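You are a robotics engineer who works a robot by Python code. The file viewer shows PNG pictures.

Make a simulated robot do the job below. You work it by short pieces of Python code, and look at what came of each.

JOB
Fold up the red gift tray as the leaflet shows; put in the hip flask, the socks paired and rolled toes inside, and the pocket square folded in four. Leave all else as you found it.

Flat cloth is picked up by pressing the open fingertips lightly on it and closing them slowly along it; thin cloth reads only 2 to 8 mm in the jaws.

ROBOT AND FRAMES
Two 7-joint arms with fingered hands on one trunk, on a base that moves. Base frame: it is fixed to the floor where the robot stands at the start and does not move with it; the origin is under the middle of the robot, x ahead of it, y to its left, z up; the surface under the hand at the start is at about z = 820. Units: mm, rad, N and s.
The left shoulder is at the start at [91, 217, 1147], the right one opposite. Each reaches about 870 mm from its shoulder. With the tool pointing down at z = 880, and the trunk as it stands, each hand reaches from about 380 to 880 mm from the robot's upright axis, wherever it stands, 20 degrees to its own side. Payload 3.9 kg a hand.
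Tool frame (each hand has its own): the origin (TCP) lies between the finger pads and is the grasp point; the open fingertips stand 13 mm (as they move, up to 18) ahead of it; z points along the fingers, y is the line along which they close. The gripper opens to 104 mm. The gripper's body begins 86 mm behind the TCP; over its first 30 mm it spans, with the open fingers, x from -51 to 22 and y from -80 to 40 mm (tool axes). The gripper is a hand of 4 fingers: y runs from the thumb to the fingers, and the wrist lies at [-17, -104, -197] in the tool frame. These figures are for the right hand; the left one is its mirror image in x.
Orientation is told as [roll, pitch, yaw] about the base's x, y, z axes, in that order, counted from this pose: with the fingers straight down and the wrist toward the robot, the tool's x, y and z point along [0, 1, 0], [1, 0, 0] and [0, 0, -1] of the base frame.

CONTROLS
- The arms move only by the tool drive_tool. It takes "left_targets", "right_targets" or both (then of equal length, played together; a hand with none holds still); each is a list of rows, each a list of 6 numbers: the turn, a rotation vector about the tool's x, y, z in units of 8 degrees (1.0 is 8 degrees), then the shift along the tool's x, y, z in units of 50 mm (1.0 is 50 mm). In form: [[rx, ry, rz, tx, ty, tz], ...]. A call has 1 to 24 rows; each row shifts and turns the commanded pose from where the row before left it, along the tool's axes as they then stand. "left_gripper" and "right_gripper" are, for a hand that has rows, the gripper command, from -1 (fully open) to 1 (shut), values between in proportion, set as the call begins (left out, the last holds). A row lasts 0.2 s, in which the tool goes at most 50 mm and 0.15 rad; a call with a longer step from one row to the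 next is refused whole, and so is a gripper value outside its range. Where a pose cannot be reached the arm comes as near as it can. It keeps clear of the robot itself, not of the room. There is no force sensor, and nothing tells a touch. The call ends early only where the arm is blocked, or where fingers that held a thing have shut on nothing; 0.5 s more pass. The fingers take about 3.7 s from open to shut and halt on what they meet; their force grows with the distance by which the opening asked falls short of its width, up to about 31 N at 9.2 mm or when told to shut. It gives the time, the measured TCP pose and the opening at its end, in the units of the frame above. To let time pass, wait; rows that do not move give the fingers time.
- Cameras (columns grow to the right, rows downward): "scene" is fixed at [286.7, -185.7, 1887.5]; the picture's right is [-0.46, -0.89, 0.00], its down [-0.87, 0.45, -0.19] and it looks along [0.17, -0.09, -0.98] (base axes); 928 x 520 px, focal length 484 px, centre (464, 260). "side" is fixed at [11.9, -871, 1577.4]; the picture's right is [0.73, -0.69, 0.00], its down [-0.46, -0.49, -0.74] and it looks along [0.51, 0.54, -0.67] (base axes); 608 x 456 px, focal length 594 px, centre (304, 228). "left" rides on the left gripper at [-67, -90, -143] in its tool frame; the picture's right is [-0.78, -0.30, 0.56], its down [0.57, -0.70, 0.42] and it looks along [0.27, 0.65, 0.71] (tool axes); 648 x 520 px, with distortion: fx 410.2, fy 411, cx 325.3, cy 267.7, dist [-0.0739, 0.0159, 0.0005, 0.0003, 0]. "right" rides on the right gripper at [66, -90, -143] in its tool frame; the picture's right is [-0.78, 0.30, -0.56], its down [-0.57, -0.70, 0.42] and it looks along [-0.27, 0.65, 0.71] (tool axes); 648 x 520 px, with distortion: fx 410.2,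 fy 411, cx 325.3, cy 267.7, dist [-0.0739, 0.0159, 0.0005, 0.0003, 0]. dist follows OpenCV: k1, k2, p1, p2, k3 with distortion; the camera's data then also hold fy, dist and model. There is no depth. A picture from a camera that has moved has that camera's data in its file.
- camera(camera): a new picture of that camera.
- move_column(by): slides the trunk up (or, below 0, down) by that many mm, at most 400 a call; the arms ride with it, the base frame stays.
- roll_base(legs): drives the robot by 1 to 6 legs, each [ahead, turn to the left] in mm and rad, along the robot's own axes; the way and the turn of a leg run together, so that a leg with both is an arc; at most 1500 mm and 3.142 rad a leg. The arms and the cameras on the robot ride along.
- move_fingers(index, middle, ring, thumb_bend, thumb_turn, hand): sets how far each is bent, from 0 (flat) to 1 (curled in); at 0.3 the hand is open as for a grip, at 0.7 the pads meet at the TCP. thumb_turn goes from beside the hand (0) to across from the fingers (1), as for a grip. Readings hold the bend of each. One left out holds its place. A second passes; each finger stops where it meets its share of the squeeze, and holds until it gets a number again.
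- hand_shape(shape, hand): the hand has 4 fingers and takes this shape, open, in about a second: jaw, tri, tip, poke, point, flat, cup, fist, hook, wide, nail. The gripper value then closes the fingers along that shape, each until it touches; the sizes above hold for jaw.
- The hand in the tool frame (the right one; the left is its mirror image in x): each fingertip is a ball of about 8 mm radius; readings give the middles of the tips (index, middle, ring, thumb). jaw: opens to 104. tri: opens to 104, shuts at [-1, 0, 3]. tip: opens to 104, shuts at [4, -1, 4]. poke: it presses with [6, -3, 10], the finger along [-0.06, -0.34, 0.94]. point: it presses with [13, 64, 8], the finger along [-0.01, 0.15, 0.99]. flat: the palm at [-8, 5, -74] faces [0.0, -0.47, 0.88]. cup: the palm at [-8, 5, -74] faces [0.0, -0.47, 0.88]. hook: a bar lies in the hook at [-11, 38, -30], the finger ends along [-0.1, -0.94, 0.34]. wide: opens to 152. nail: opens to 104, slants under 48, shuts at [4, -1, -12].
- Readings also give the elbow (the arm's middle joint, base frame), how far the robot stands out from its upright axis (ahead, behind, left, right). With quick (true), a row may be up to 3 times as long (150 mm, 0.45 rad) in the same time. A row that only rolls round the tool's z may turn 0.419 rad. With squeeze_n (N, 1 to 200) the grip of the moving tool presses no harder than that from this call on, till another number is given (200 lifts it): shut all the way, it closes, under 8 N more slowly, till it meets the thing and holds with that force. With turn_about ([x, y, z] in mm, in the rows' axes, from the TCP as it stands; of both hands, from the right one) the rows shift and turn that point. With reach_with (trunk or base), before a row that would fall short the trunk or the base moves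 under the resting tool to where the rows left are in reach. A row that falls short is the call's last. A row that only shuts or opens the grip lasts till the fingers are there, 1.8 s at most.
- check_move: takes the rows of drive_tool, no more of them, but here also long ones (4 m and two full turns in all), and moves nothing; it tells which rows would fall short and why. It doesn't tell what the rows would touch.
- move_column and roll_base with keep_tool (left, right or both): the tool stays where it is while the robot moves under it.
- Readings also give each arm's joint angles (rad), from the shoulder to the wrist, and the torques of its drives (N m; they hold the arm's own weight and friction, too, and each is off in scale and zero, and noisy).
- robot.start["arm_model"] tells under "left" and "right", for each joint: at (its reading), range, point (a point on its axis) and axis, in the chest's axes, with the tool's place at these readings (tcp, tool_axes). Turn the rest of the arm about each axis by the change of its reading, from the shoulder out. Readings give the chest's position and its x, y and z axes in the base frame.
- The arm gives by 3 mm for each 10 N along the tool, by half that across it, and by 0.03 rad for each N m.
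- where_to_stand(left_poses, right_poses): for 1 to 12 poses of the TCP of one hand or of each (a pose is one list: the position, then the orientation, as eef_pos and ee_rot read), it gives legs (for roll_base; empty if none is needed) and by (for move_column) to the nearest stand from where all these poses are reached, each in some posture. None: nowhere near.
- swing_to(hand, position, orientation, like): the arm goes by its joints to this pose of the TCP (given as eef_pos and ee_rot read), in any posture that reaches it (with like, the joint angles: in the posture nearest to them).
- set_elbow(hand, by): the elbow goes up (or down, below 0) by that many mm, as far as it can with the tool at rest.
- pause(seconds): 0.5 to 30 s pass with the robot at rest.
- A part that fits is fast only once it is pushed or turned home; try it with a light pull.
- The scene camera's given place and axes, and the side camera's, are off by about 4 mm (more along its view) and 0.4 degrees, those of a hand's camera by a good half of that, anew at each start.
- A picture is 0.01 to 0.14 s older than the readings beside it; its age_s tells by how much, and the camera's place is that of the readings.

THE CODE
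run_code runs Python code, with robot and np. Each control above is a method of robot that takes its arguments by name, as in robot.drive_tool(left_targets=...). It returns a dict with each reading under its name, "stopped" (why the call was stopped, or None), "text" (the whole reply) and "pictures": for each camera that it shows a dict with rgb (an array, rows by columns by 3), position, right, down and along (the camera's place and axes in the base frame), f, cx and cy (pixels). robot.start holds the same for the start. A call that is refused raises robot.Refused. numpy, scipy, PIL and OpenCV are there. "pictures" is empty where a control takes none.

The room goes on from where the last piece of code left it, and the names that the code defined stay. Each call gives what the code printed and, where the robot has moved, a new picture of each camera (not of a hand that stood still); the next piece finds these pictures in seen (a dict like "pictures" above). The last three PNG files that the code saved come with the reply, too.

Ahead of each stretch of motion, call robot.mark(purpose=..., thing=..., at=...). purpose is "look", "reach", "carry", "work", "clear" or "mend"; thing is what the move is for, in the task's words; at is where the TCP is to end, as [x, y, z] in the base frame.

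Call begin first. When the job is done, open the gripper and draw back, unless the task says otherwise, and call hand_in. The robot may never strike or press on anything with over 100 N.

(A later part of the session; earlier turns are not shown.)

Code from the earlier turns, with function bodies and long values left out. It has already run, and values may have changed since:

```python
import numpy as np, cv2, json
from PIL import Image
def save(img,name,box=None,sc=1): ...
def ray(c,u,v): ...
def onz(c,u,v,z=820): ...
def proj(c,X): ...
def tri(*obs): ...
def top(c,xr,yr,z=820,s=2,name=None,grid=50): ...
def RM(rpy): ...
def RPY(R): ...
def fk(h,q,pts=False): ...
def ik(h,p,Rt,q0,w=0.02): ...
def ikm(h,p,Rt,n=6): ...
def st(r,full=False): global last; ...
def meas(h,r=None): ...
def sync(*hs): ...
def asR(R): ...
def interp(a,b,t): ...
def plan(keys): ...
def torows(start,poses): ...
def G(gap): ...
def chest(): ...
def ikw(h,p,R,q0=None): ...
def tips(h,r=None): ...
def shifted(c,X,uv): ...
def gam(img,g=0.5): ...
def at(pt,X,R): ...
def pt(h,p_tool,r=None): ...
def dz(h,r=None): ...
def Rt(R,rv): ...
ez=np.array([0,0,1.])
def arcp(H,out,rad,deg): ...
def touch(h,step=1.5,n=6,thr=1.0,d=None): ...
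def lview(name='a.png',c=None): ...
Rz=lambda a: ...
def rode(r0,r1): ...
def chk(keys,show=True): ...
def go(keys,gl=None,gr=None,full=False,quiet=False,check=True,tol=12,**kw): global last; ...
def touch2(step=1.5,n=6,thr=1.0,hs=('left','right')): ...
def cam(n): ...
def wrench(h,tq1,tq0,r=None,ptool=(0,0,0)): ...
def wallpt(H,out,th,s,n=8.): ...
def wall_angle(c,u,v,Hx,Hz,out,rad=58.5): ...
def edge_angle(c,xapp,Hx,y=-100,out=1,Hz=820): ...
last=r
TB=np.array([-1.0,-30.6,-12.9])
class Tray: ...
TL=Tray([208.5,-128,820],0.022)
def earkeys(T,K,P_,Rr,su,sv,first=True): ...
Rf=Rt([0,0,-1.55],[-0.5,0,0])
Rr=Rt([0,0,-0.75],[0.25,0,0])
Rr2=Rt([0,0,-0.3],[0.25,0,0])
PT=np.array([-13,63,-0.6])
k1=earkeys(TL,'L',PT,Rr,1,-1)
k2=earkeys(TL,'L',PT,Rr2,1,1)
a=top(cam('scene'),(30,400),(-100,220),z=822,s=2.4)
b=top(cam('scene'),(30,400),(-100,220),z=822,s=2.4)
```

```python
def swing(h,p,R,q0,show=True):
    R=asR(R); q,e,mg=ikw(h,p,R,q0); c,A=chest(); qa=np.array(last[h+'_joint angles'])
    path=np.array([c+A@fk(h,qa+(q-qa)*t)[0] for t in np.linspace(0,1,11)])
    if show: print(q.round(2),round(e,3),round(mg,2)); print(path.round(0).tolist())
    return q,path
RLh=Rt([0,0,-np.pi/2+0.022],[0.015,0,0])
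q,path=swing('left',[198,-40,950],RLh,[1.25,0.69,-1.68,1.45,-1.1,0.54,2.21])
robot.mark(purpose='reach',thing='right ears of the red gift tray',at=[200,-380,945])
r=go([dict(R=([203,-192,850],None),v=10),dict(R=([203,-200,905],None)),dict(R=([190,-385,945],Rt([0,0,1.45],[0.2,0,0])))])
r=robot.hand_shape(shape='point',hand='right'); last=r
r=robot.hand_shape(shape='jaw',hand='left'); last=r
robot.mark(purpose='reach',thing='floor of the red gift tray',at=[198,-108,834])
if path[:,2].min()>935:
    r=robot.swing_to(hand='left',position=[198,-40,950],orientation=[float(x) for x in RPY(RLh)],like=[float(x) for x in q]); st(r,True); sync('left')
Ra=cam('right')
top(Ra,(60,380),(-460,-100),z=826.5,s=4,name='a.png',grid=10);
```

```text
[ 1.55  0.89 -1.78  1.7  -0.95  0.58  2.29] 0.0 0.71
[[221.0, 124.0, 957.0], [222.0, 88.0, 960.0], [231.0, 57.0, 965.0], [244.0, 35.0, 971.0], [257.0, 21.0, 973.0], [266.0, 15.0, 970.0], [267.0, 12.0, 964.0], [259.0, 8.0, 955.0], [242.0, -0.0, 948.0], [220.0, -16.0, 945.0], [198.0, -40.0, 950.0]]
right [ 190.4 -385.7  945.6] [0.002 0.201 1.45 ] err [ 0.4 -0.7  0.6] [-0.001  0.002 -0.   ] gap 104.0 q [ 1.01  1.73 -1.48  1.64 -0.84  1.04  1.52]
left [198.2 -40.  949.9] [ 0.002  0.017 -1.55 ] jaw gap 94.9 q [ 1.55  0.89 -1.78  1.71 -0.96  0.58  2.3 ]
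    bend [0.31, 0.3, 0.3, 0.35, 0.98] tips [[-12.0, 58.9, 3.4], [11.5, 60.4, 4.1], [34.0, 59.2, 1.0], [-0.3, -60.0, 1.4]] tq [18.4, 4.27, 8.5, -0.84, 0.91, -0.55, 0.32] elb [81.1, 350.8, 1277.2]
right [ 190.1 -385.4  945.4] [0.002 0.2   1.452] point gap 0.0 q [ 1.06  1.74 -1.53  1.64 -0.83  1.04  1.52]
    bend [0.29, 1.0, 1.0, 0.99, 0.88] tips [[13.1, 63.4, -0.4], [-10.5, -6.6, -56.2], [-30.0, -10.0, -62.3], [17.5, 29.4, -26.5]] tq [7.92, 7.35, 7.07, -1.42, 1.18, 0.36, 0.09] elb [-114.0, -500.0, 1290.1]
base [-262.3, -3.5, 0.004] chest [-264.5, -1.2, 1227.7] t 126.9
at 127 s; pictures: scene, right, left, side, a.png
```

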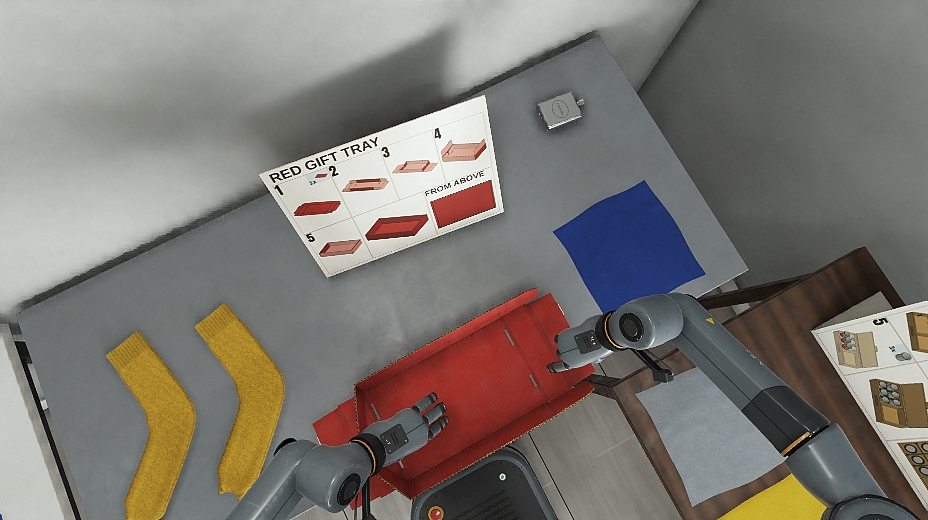

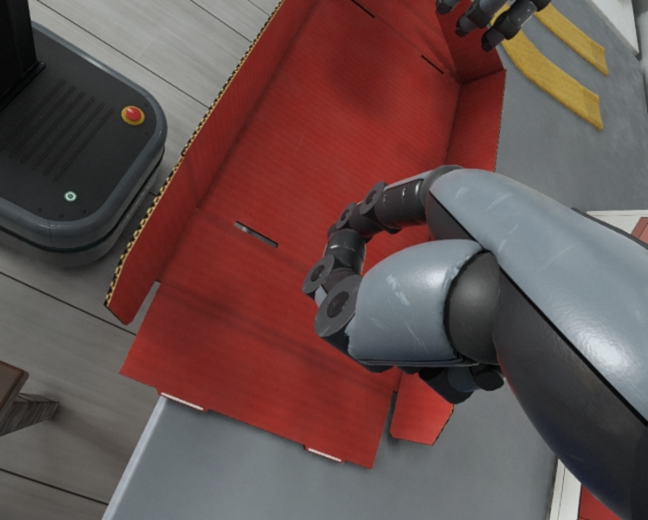

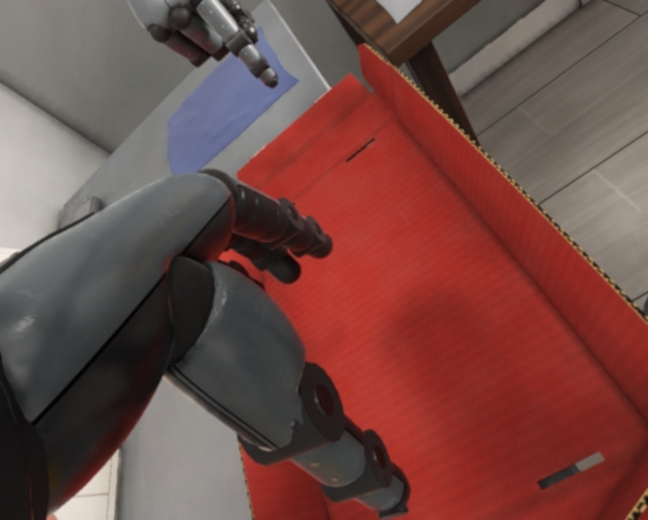

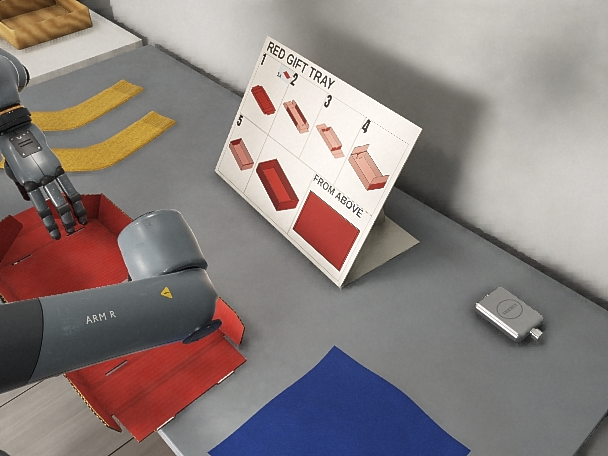

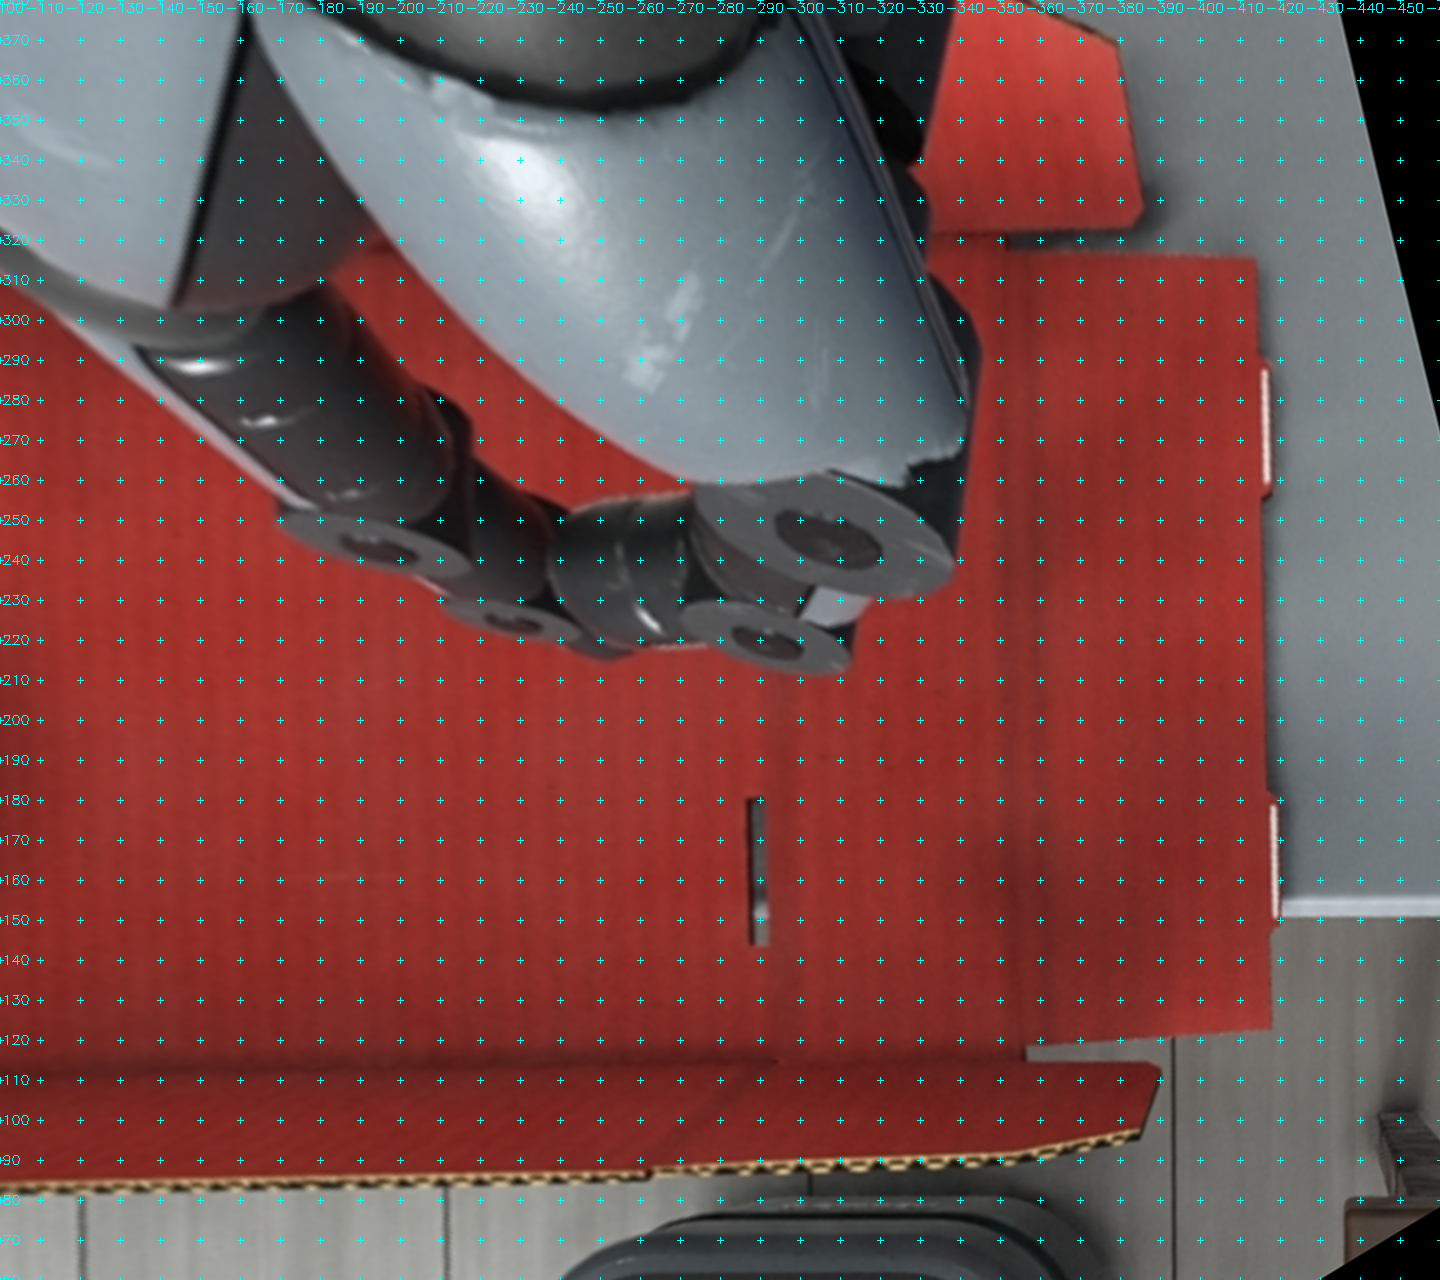

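```python
TR=Tray([212.7,-126,825],0.022)
PR=np.array([13,63.4,-0.4]); Rr=Rt([0,0,1.3],[0.25,0,0])
k1=earkeys(TR,'R',PR,Rr,-1,1); k2=earkeys(TR,'R',PR,Rr,-1,-1)
k1[0]['L']=([197.5,-100,870],RLh); k1[1]['L']=([197.5,-102,838],RLh)
k1.insert(2,dict(L=([197.5,-102,826],RLh),v=6))
print(chk(k1+k2))
robot.mark(purpose='work',thing='right far ear of the red gift tray',at=[275,-315,890])
r=go(k1[:3],full=True,tol=22)
r=go(k1[3:14],full=True,tol=22)
top(cam('scene'),(30,400),(-460,-100),z=822,s=3,name='b.png');
```

```text
49 rows; ok
True
left [ 197.5 -103.9  833.3] [ 0.004 -0.019 -1.546] err [ 0.  -1.9  7.3] [-0.034 -0.005  0.003] gap 94.5 q [ 1.35  0.57 -1.81  1.41 -0.98  0.42  2.22]
    bend [0.31, 0.29, 0.3, 0.35, 0.98] tips [[-12.0, 58.9, 3.4], [10.8, 61.5, 3.4], [34.0, 59.2, 1.0], [-0.3, -60.0, 1.4]] tq [14.05, 1.87, 2.49, -0.55, -0.44, 0.52, 0.24]
right [ 354.4 -408.4  876.1] [0.    0.252 1.297] err [ 0.5 -0.3  1.2] [-0.002  0.001 -0.003] gap 0.0 q [ 1.1   1.05 -1.53  0.67 -0.81  1.18  1.46]
    bend [0.29, 1.0, 1.0, 0.99, 0.88] tips [[13.1, 63.4, -0.4], [-10.5, -6.6, -56.2], [-30.0, -10.0, -62.3], [17.5, 29.4, -26.5]] tq [13.16, 8.65, 4.62, -2.02, 1.19, 0.32, 0.07]
right [ 283.6 -312.4  895.5] [0.    0.253 1.298] err [ 0.4 -0.3  0.7] [-0.003  0.001 -0.002] gap 96.0 q [ 1.14  1.33 -1.56  1.36 -0.97  0.95  1.84]
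    bend [0.29, 1.0, 1.0, 0.99, 0.88] tips [[13.1, 63.4, -0.4], [-10.5, -6.6, -56.2], [-30.0, -10.0, -62.3], [17.5, 29.4, -26.5]] tq [10.75, 6.85, 7.41, -0.81, 1.14, -0.08, 0.06]
at 135 s; pictures: scene, right, left, side, b.png
```

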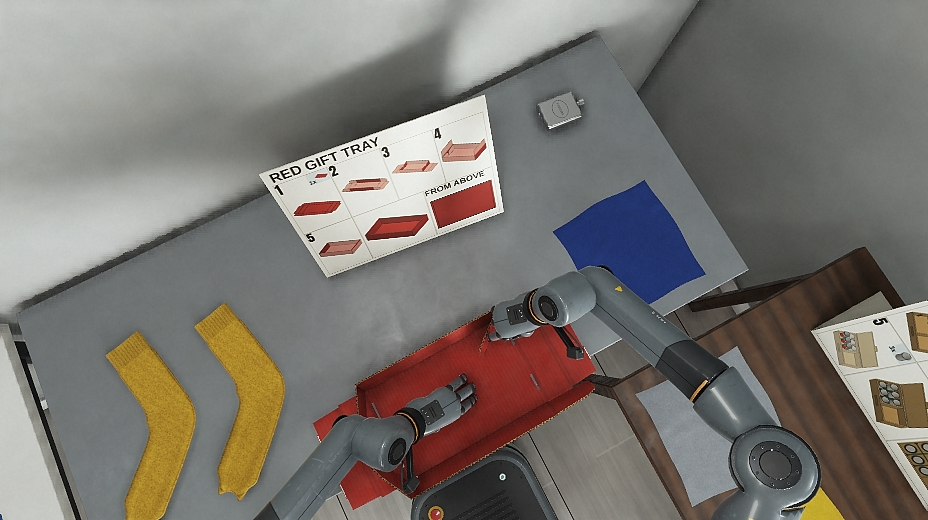

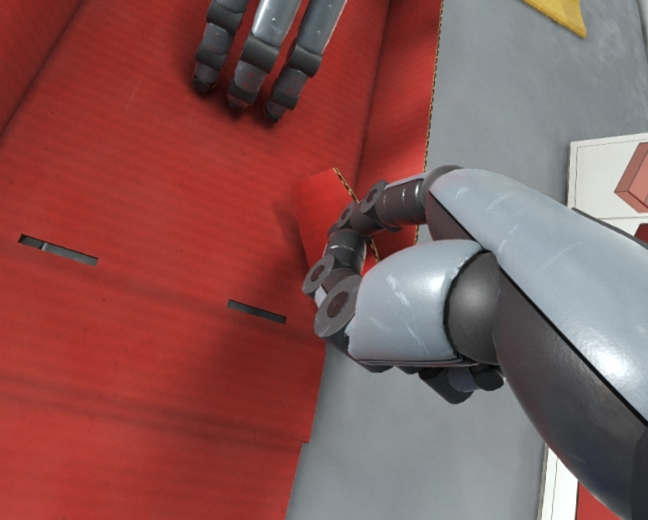

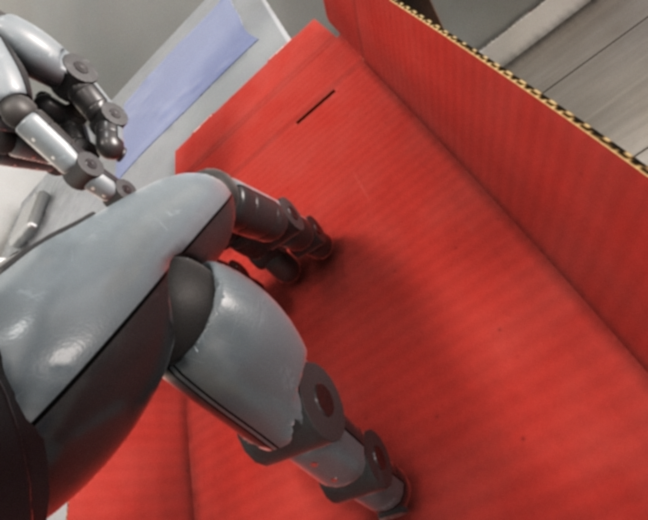

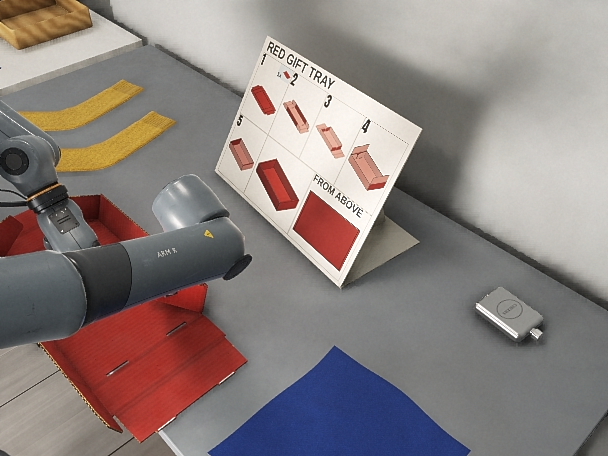

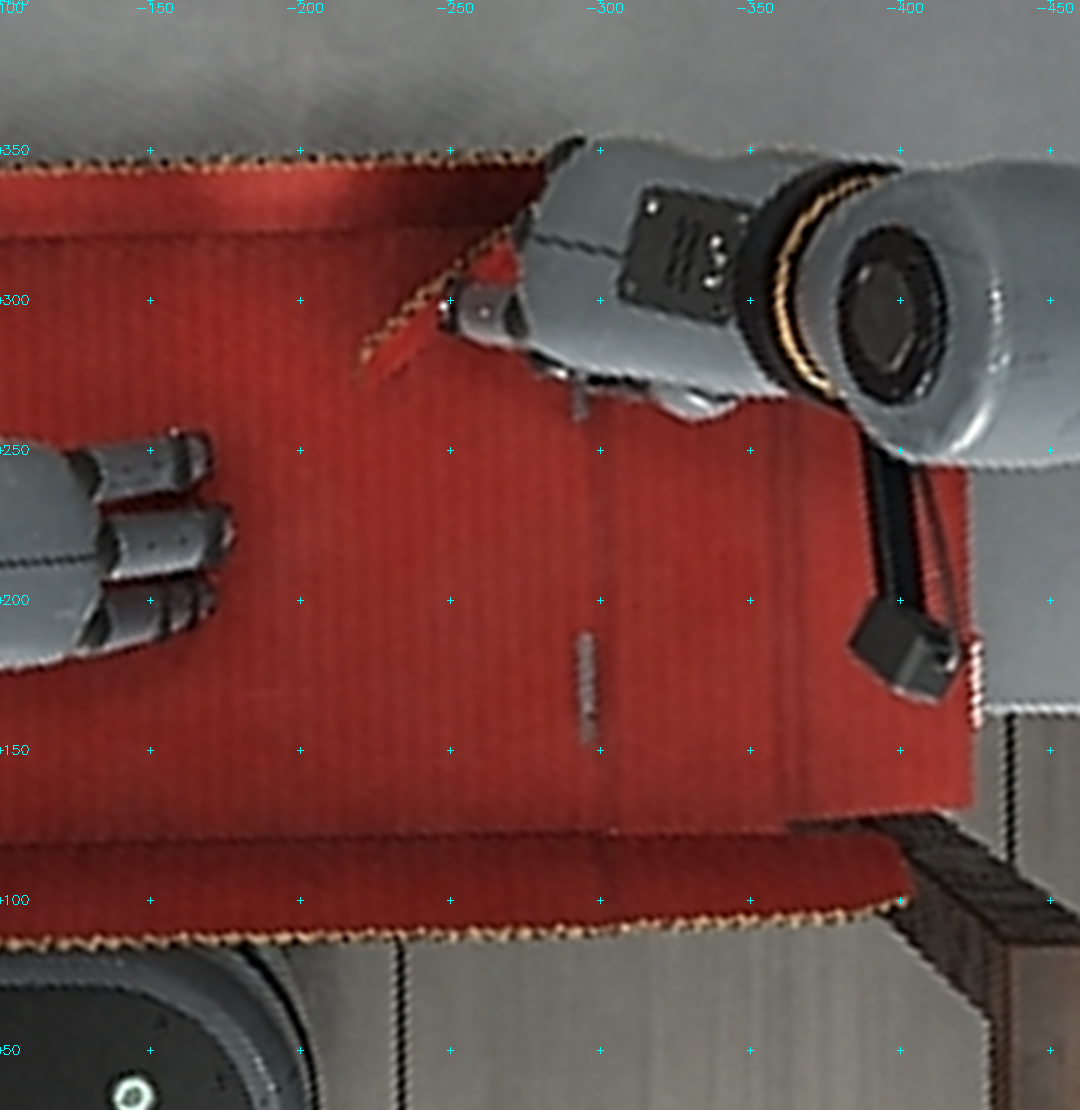

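```python
TR=Tray([212.7,-128,825],0.022); TL=Tray([208.5,-130,820],0.022)
k1=earkeys(TR,'R',PR,Rr,-1,1); k2=earkeys(TR,'R',PR,Rr,-1,-1)
robot.mark(purpose='reach',thing='right near ear of the red gift tray',at=[60,-410,875])
r=go(k1[13:]+k2[:2],tol=22)
robot.mark(purpose='work',thing='right near ear of the red gift tray',at=[115,-315,895])
r=go(k2[2:13],tol=22)
a=top(cam('scene'),(30,400),(-460,-140),z=822,s=2.4)
r=go(k2[13:]+[dict(R=([130,-450,930],Rt([0,0,1.5],[0,0,0])))],tol=22)
r=robot.hand_shape(shape='nail',hand='right'); st(r,True)
b=top(cam('scene'),(30,400),(-460,-140),z=822,s=2.4)
Image.fromarray(np.hstack([a,b])).save('b.png')
Ra=cam('right')
top(Ra,(60,380),(-500,-200),z=826.5,s=4,name='a.png',grid=10);
```

```text
right [  73.5 -416.2  875.9] [0.    0.255 1.298] err [0.1 0.1 1. ] [-0.005  0.001 -0.002] gap 96.0 q [ 0.79  1.97 -1.6   1.91 -0.79  0.7   1.41]
right [ 140.6 -318.   895.7] [-0.002  0.255  1.298] err [ 0.7 -0.7  0.9] [-0.005 -0.001 -0.002] gap 0.0 q [ 1.02  1.75 -1.59  1.92 -1.06  0.76  1.9 ]
right [ 130.1 -450.5  930.8] [-0.002  0.     1.501] err [ 0.1 -0.5  0.8] [-0.    -0.002  0.001] gap 0.0 q [ 0.88  1.86 -1.59  1.57 -0.47  1.13  1.01]
left [ 197.6 -104.6  833.8] [ 0.003 -0.022 -1.548] jaw gap 94.7 q [ 1.34  0.57 -1.81  1.41 -0.97  0.42  2.21]
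    bend [0.31, 0.3, 0.3, 0.35, 0.98] tips [[-12.0, 58.9, 3.4], [11.1, 60.9, 3.8], [34.0, 59.2, 1.0], [-0.3, -61.8, 0.7]] tq [13.72, 2.46, 1.74, -1.02, -0.63, 0.69, 0.26] elb [102.1, 285.8, 1190.0]
right [ 130.1 -450.6  930.5] [-0.002  0.     1.499] nail gap 92.2 q [ 0.88  1.86 -1.59  1.57 -0.47  1.13  1.01]
    bend [0.31, 0.93, 0.96, 0.36, 0.97] tips [[12.0, 58.7, 2.9], [-10.5, -3.5, -46.0], [-30.0, -8.0, -55.4], [1.4, -57.1, 2.0]] tq [6.2, 10.24, 5.97, -2.25, 1.06, 0.79, 0.07] elb [-152.9, -503.9, 1301.1]
base [-262.3, -3.5, 0.004] chest [-265.8, -0.9, 1228.3] t 144.0
at 145 s; pictures: scene, right, side, b.png, a.png
```

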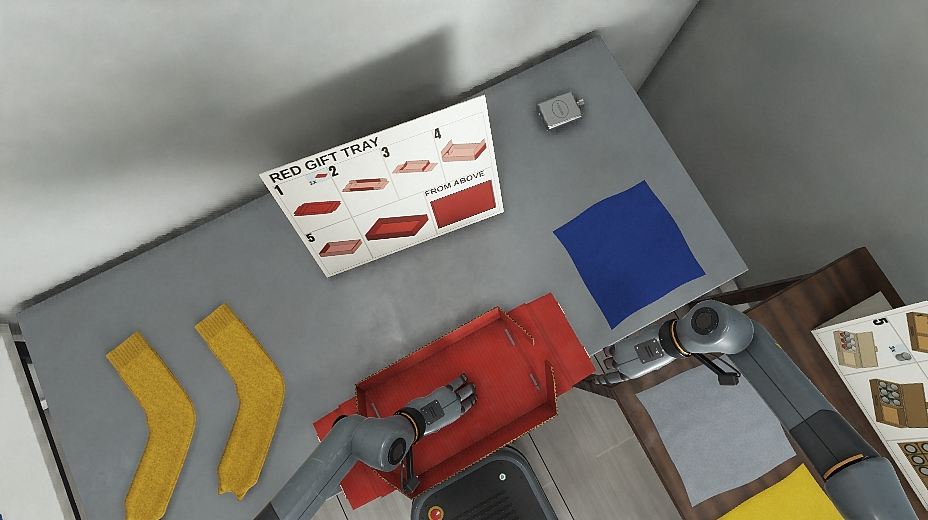

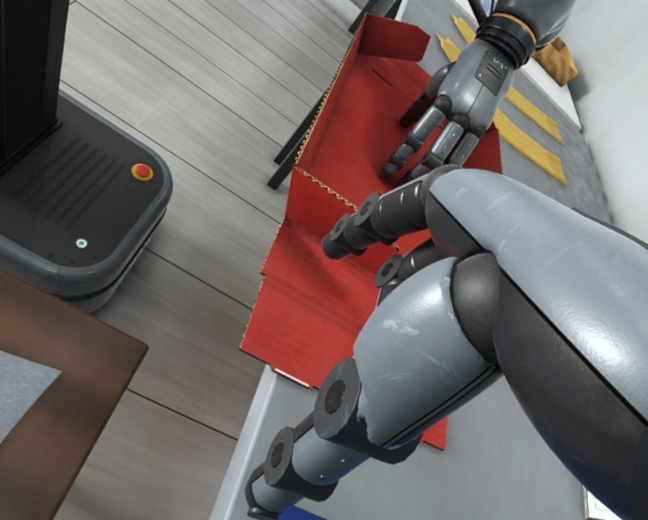

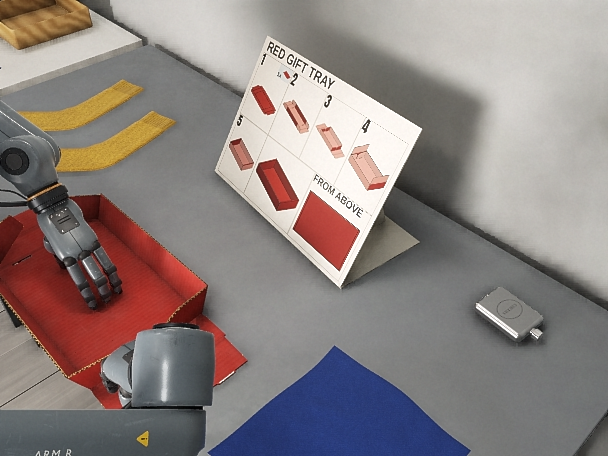

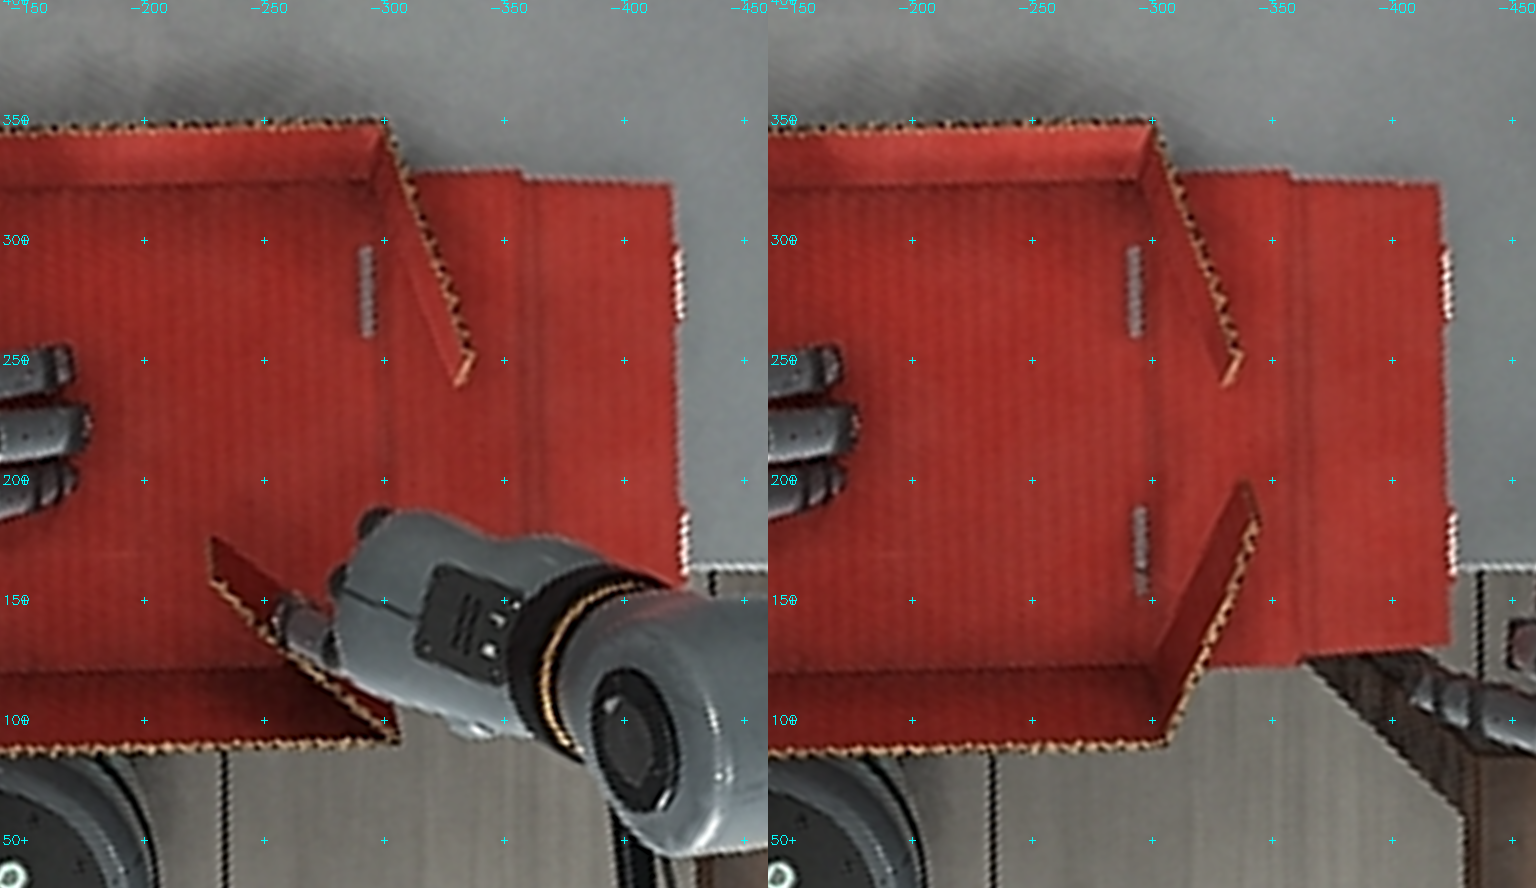

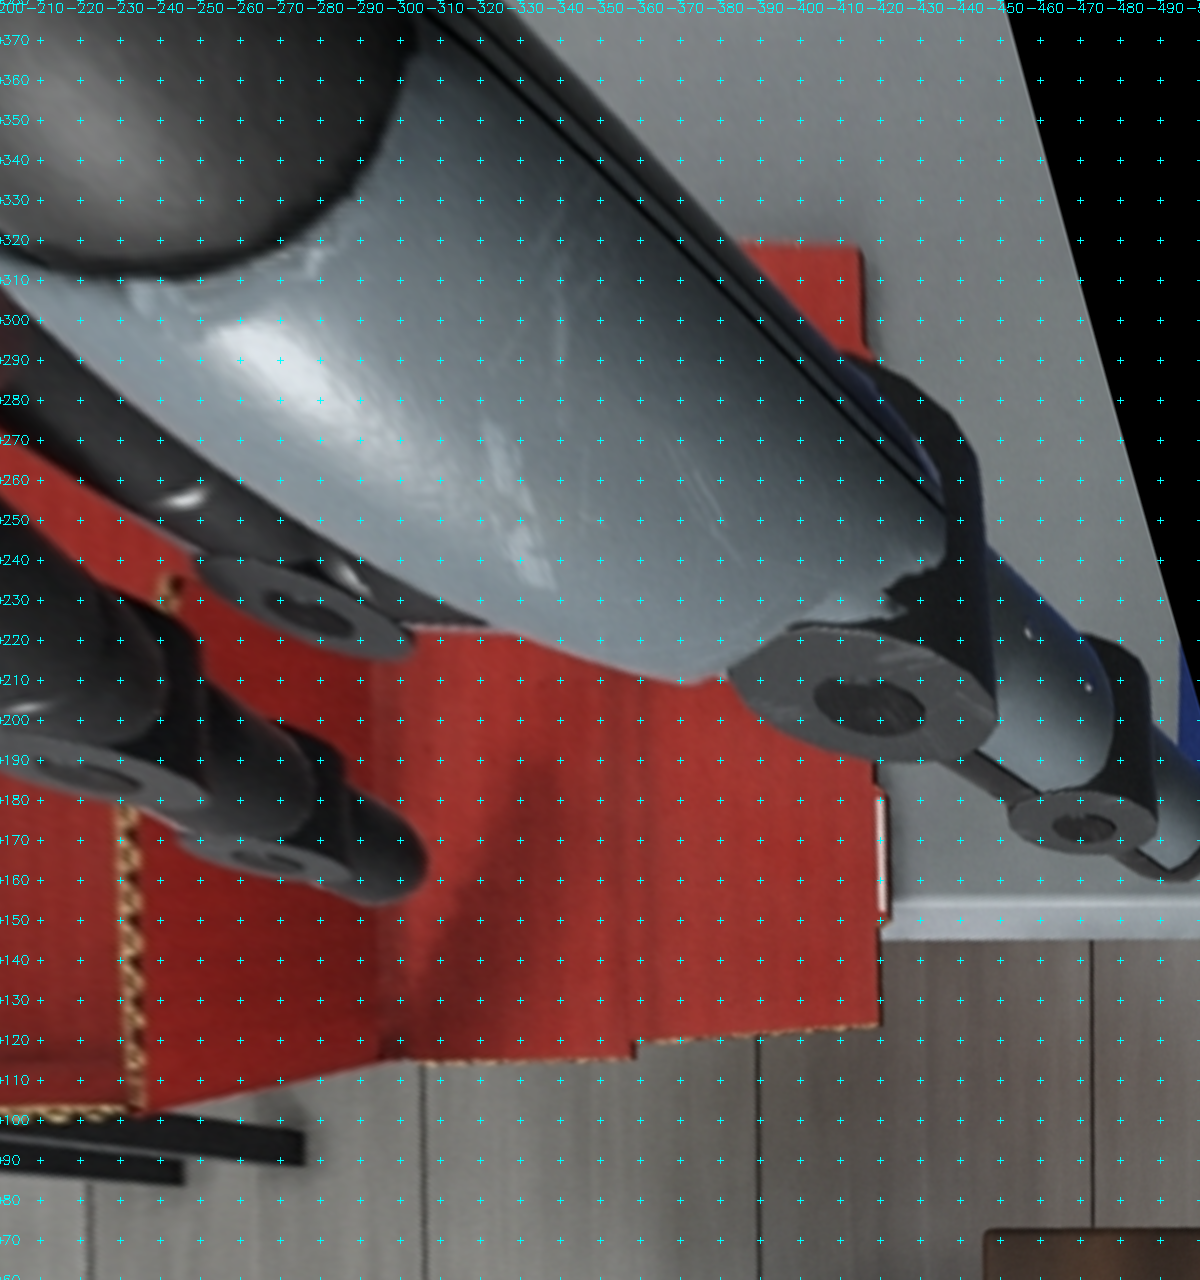

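```python
TBr=np.array([1.0,-30,-13.]); Rf=Rt([0,0,np.pi/2+0.022],[-0.5,0,0]); He=np.array([136,-297.5,825.]); oR=-TR.ey
robot.mark(purpose='reach',thing='right end wall of the red gift tray',at=[137,-405,818])
keys=[dict(R=at(TBr,He+150*oR+55*ez,Rf),v=15,w=0.08),dict(R=at(TBr,He+146*oR+15*ez,Rf),v=12),dict(R=at(TBr,He+142*oR-8*ez,Rf),v=8)]
r=go(keys,gr=G(42),full=True); print(tips('right'))
Ra=cam('right')
top(Ra,(80,260),(-480,-250),z=826.5,s=5,name='a.png',grid=10);
```

```text
right [ 139.9 -407.1  820.3] [ 0.002 -0.497  1.588] err [ 0.5 -0.2  0.3] [-0.003  0.002 -0.004] gap 42.0 q [ 0.69  1.35 -1.72  1.03 -0.01  1.5   0.56]
    bend [0.64, 0.93, 0.95, 0.43, 1.0] tips [[10.6, 27.6, -11.7], [-10.5, -3.5, -46.0], [-29.4, -6.9, -54.0], [1.5, -30.2, -12.8]] tq [7.7, 12.03, 3.9, -2.34, 0.81, 1.33, 0.1]
[[ 129.  -388.6  843.8]
 [ 150.9 -431.9  859. ]
 [ 170.  -438.4  864.4]
 [ 139.  -439.8  817.2]]
at 148 s; pictures: scene, right, side, a.png
```

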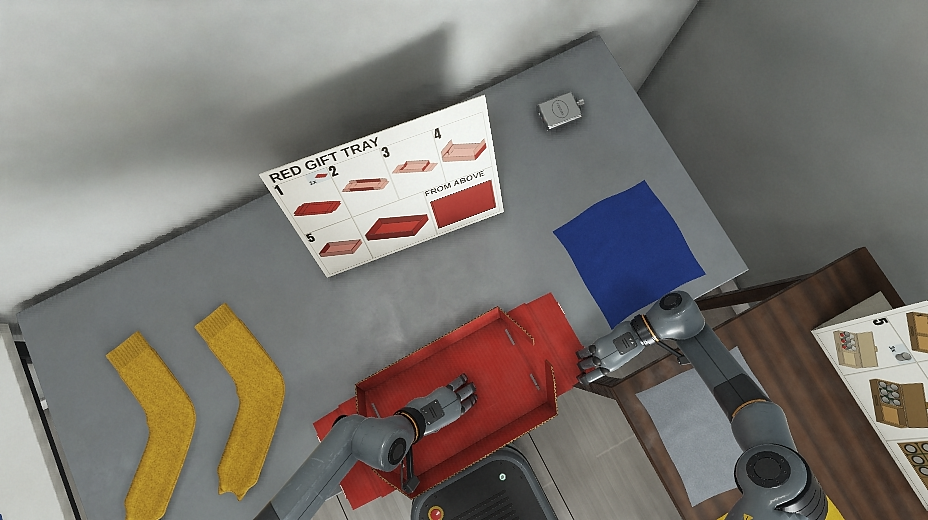

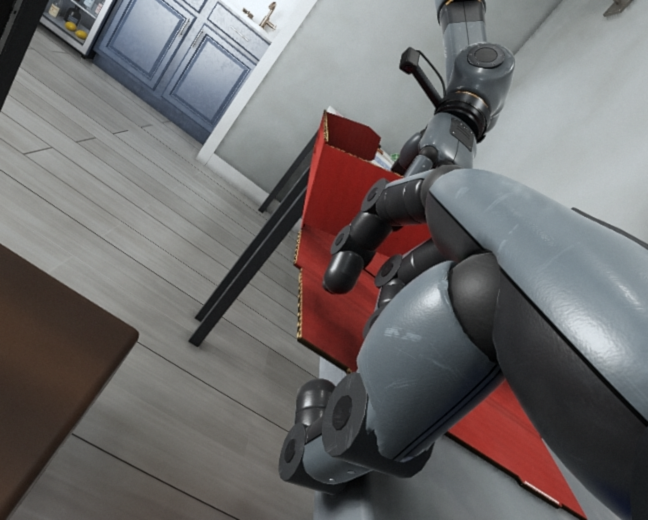

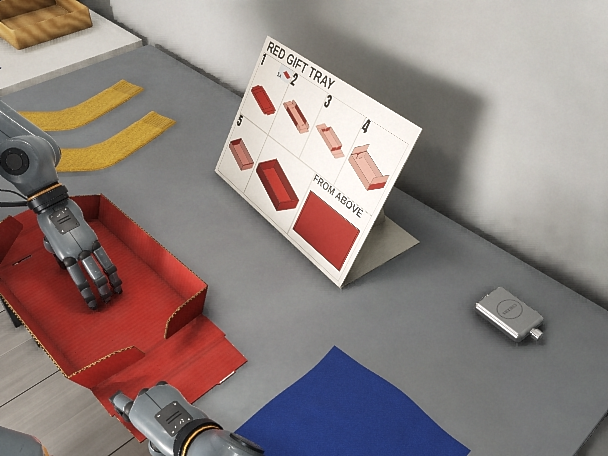

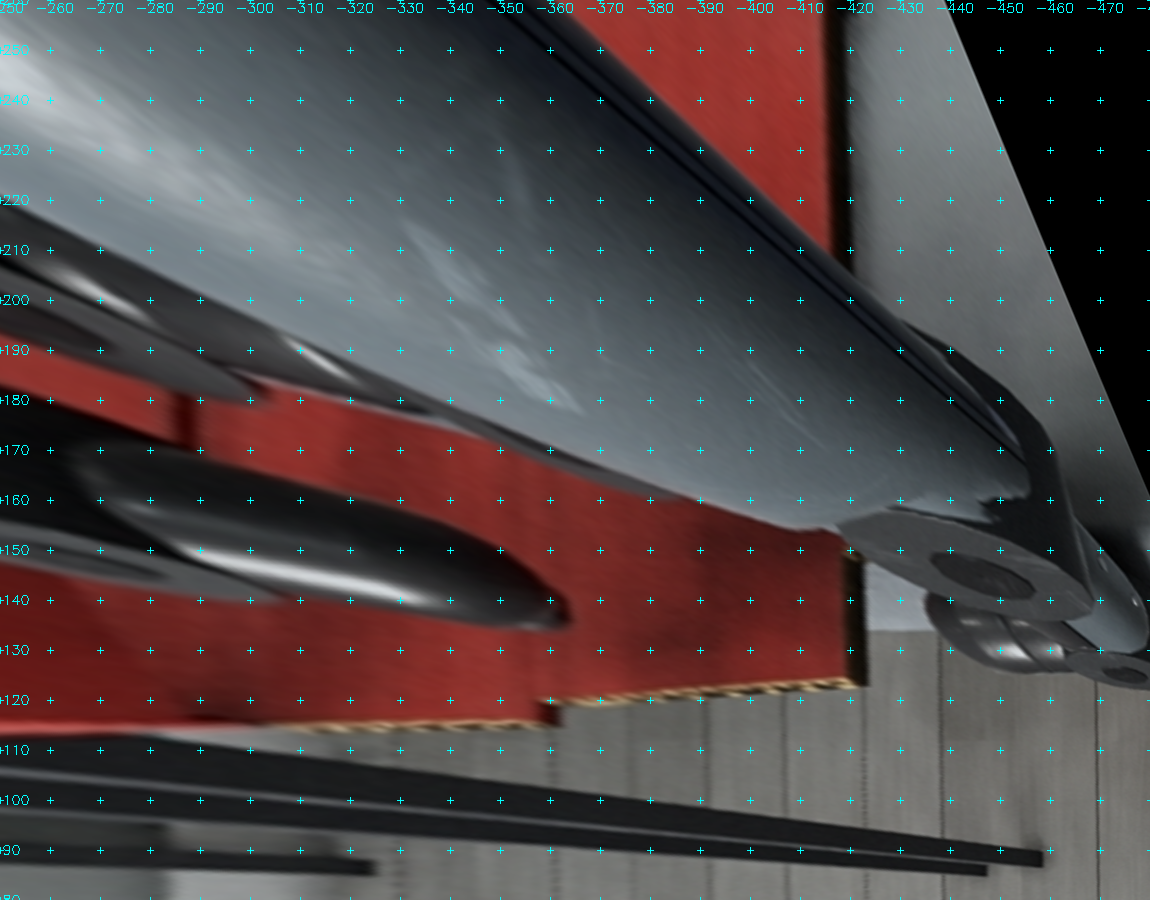

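```python
He=np.array([134.5,-297.5,825.]); TQR=last['right_joint torques']
robot.mark(purpose='work',thing='right end wall of the red gift tray',at=[137,-265,942])
keys=[dict(R=at(TBr,He+134*oR-13*ez,Rf),L=([197.5,-103,824],None)),dict(R=at(TBr,He+111*oR-13*ez,Rf),v=8)]+[dict(R=at(TBr,wallpt(He+[min(t/10,5),0,0],oR,t,110,11),Rf)) for t in (4,11,20,30,40,50,60,70,79,87)]
r=go(keys,full=True,tol=20); print(tips('right'),wrench('right',last['right_joint torques'],TQR,ptool=TBr))
save(cam('side')['rgb'],'a.png',(0,200,300,456),4)
```

```text
left [ 197.5 -105.   833.7] [ 0.005 -0.026 -1.546] err [ 0.  -2.   9.7] [-0.041 -0.006  0.003] gap 101.4 q [ 1.34  0.57 -1.8   1.41 -0.97  0.42  2.21]
    bend [0.31, 0.3, 0.3, 0.3, 0.98] tips [[-12.0, 58.9, 3.4], [11.1, 60.9, 3.8], [34.0, 59.2, 1.0], [0.0, -60.2, 0.7]] tq [12.98, 1.14, 1.13, -0.93, -0.75, 0.61, 0.27]
right [ 140.2 -280.8  938.7] [ 0.004 -0.496  1.59 ] err [0.  0.9 1.5] [-0.004  0.003 -0.001] gap 42.2 q [ 0.88  1.69 -1.65  1.74 -0.1   1.15  0.84]
    bend [0.64, 0.93, 0.95, 0.42, 1.0] tips [[10.6, 27.6, -11.7], [-10.5, -3.5, -46.0], [-29.4, -6.9, -54.0], [-0.2, -30.2, -13.6]] tq [6.71, 8.93, 6.33, -0.44, 0.95, 1.45, 0.06]
[[ 129.3 -262.3  962.2]
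 [ 151.4 -305.5  977.5]
 [ 170.4 -311.9  982.8]
 [ 141.1 -313.8  936.3]] (array([-1.3, -6.3,  1.7]), 2.46)
at 152 s; pictures: scene, right, left, side, a.png
```

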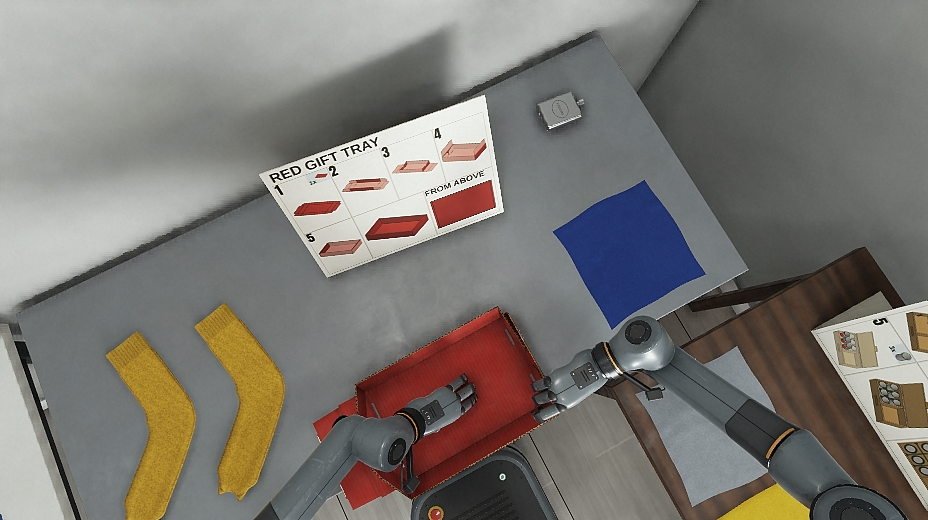

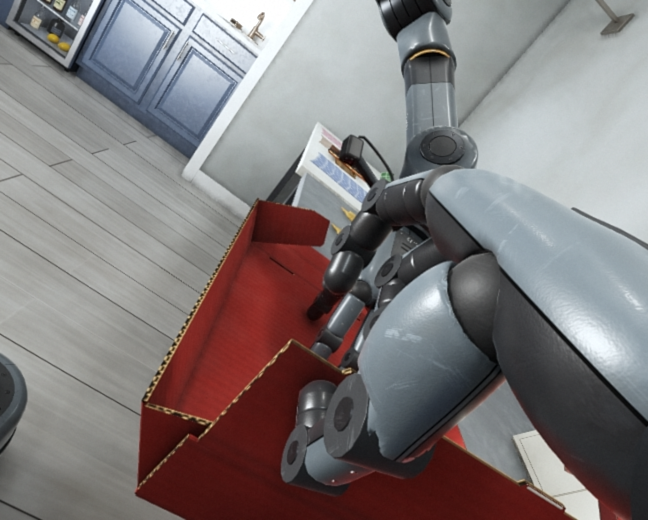

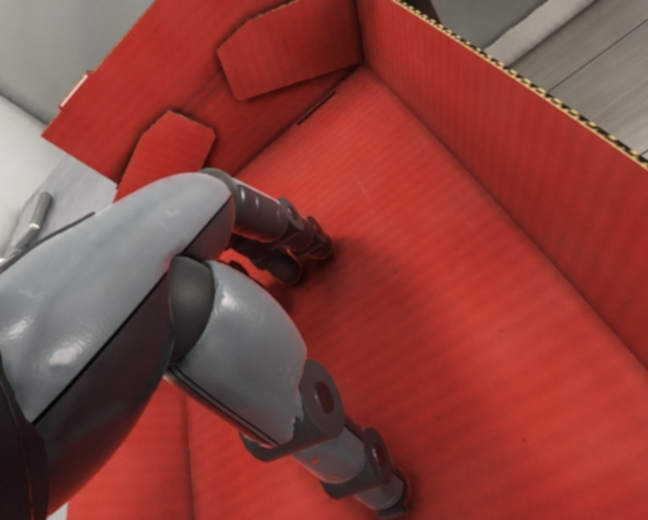

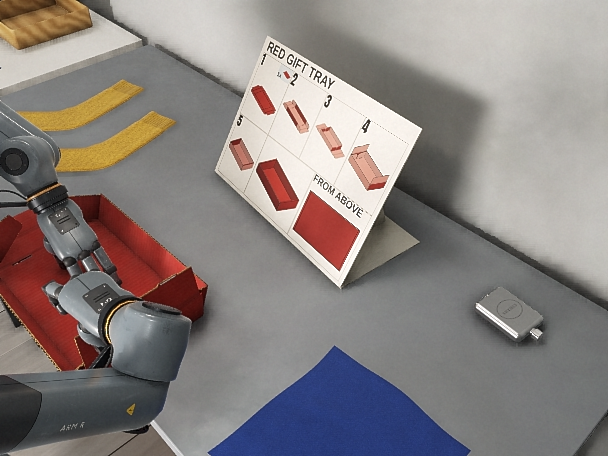

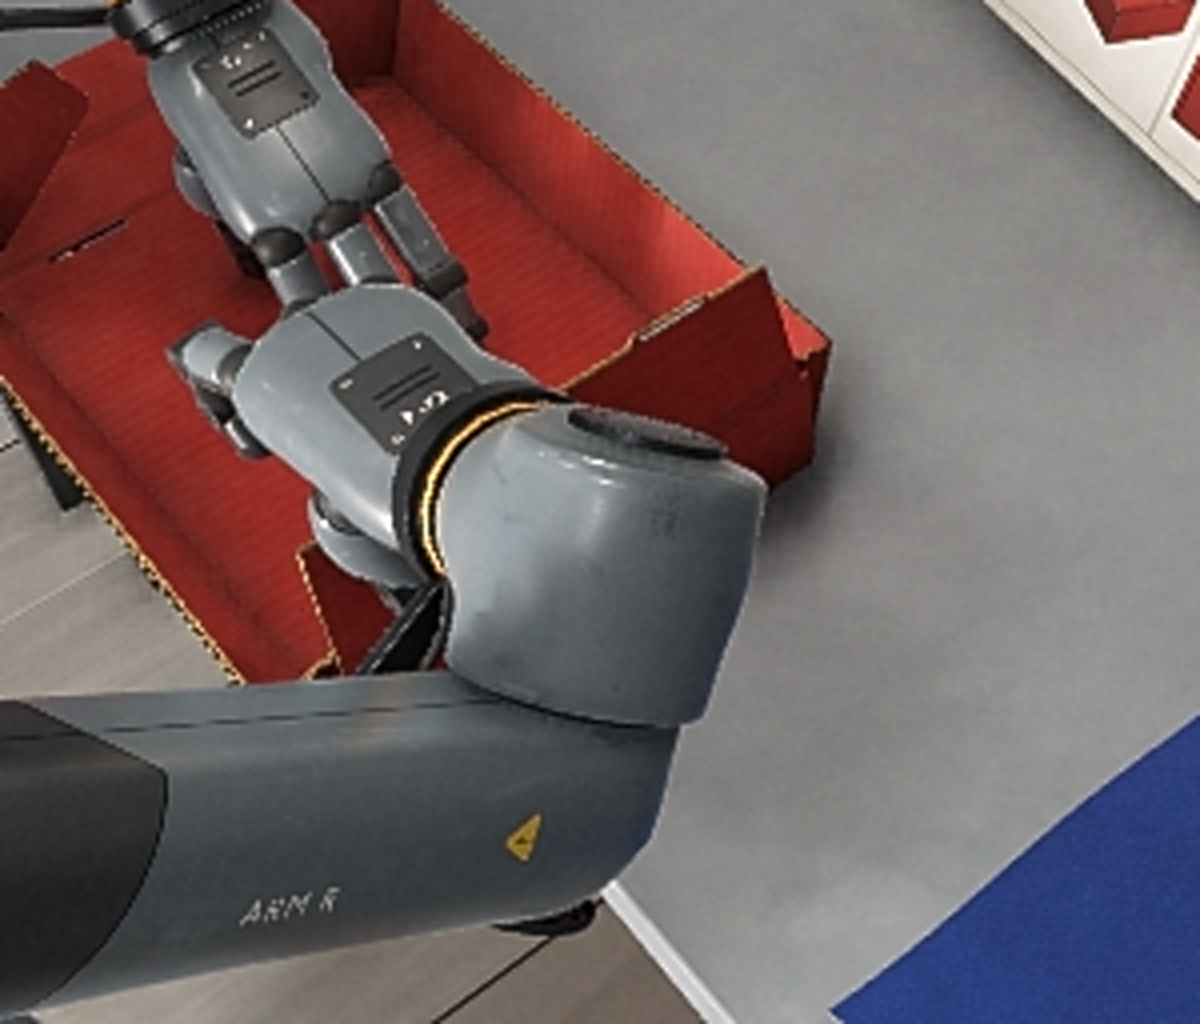

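```python
H2=He+[5,0,0]
r=go([dict(R=at(TBr,wallpt(H2,oR,t,s,11),Rf)) for t,s in ((94,109),(100,107),(105,105))],full=True,tol=20); print(wrench('right',last['right_joint torques'],TQR,ptool=TBr))
La=cam('left');Ra=cam('right');Sa=cam('side')
robot.mark(purpose='clear',thing='right end wall of the red gift tray',at=[160,-370,960])
r=go([dict(R=at(TBr,wallpt(H2,oR,t,s,11),Rf)) for t,s in ((94,108),(80,110),(66,112),(54,114),(46,120))]+[dict(R=at(TBr,wallpt(H2,oR,46,140,14),Rf)),dict(R=([170,-350,985],Rt([0,0,np.pi/2],[-0.25,0,0])))],tol=20)
r=robot.hand_shape(shape='jaw',hand='right'); st(r)
Image.fromarray(np.hstack([La['rgb'],Ra['rgb']])).save('a.png')
save(Sa['rgb'],'b.png',(60,220,280,420),4)
```

```text
right [ 139.5 -248.1  933.5] [ 0.004 -0.496  1.59 ] err [0.1 0.3 1.3] [-0.004  0.003 -0.001] gap 42.0 q [ 0.88  1.66 -1.64  1.8  -0.1   1.05  0.86]
    bend [0.64, 0.93, 0.95, 0.43, 1.0] tips [[10.6, 27.6, -11.7], [-10.5, -3.5, -46.0], [-29.4, -6.9, -54.0], [0.3, -28.4, -12.5]] tq [6.26, 7.56, 5.38, 0.61, 0.54, 0.87, 0.01]
(array([-2.3, -9.4,  6.5]), 2.2)
right [ 170.2 -349.6  985.4] [-0.003 -0.248  1.569] err [0.2 0.4 0.4] [-0.002 -0.003 -0.003] gap 42.0 q [ 0.98  1.78 -1.55  1.63 -0.34  1.22  1.09]
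left [ 197.5 -104.6  833.7] [ 0.005 -0.026 -1.546] jaw gap 101.4 q [ 1.34  0.57 -1.8   1.41 -0.97  0.42  2.21]
right [ 170.2 -349.5  985.3] [-0.003 -0.246  1.569] jaw gap 94.1 q [ 0.98  1.78 -1.55  1.63 -0.34  1.22  1.09]
at 156 s; pictures: scene, right, side, a.png, b.png
```

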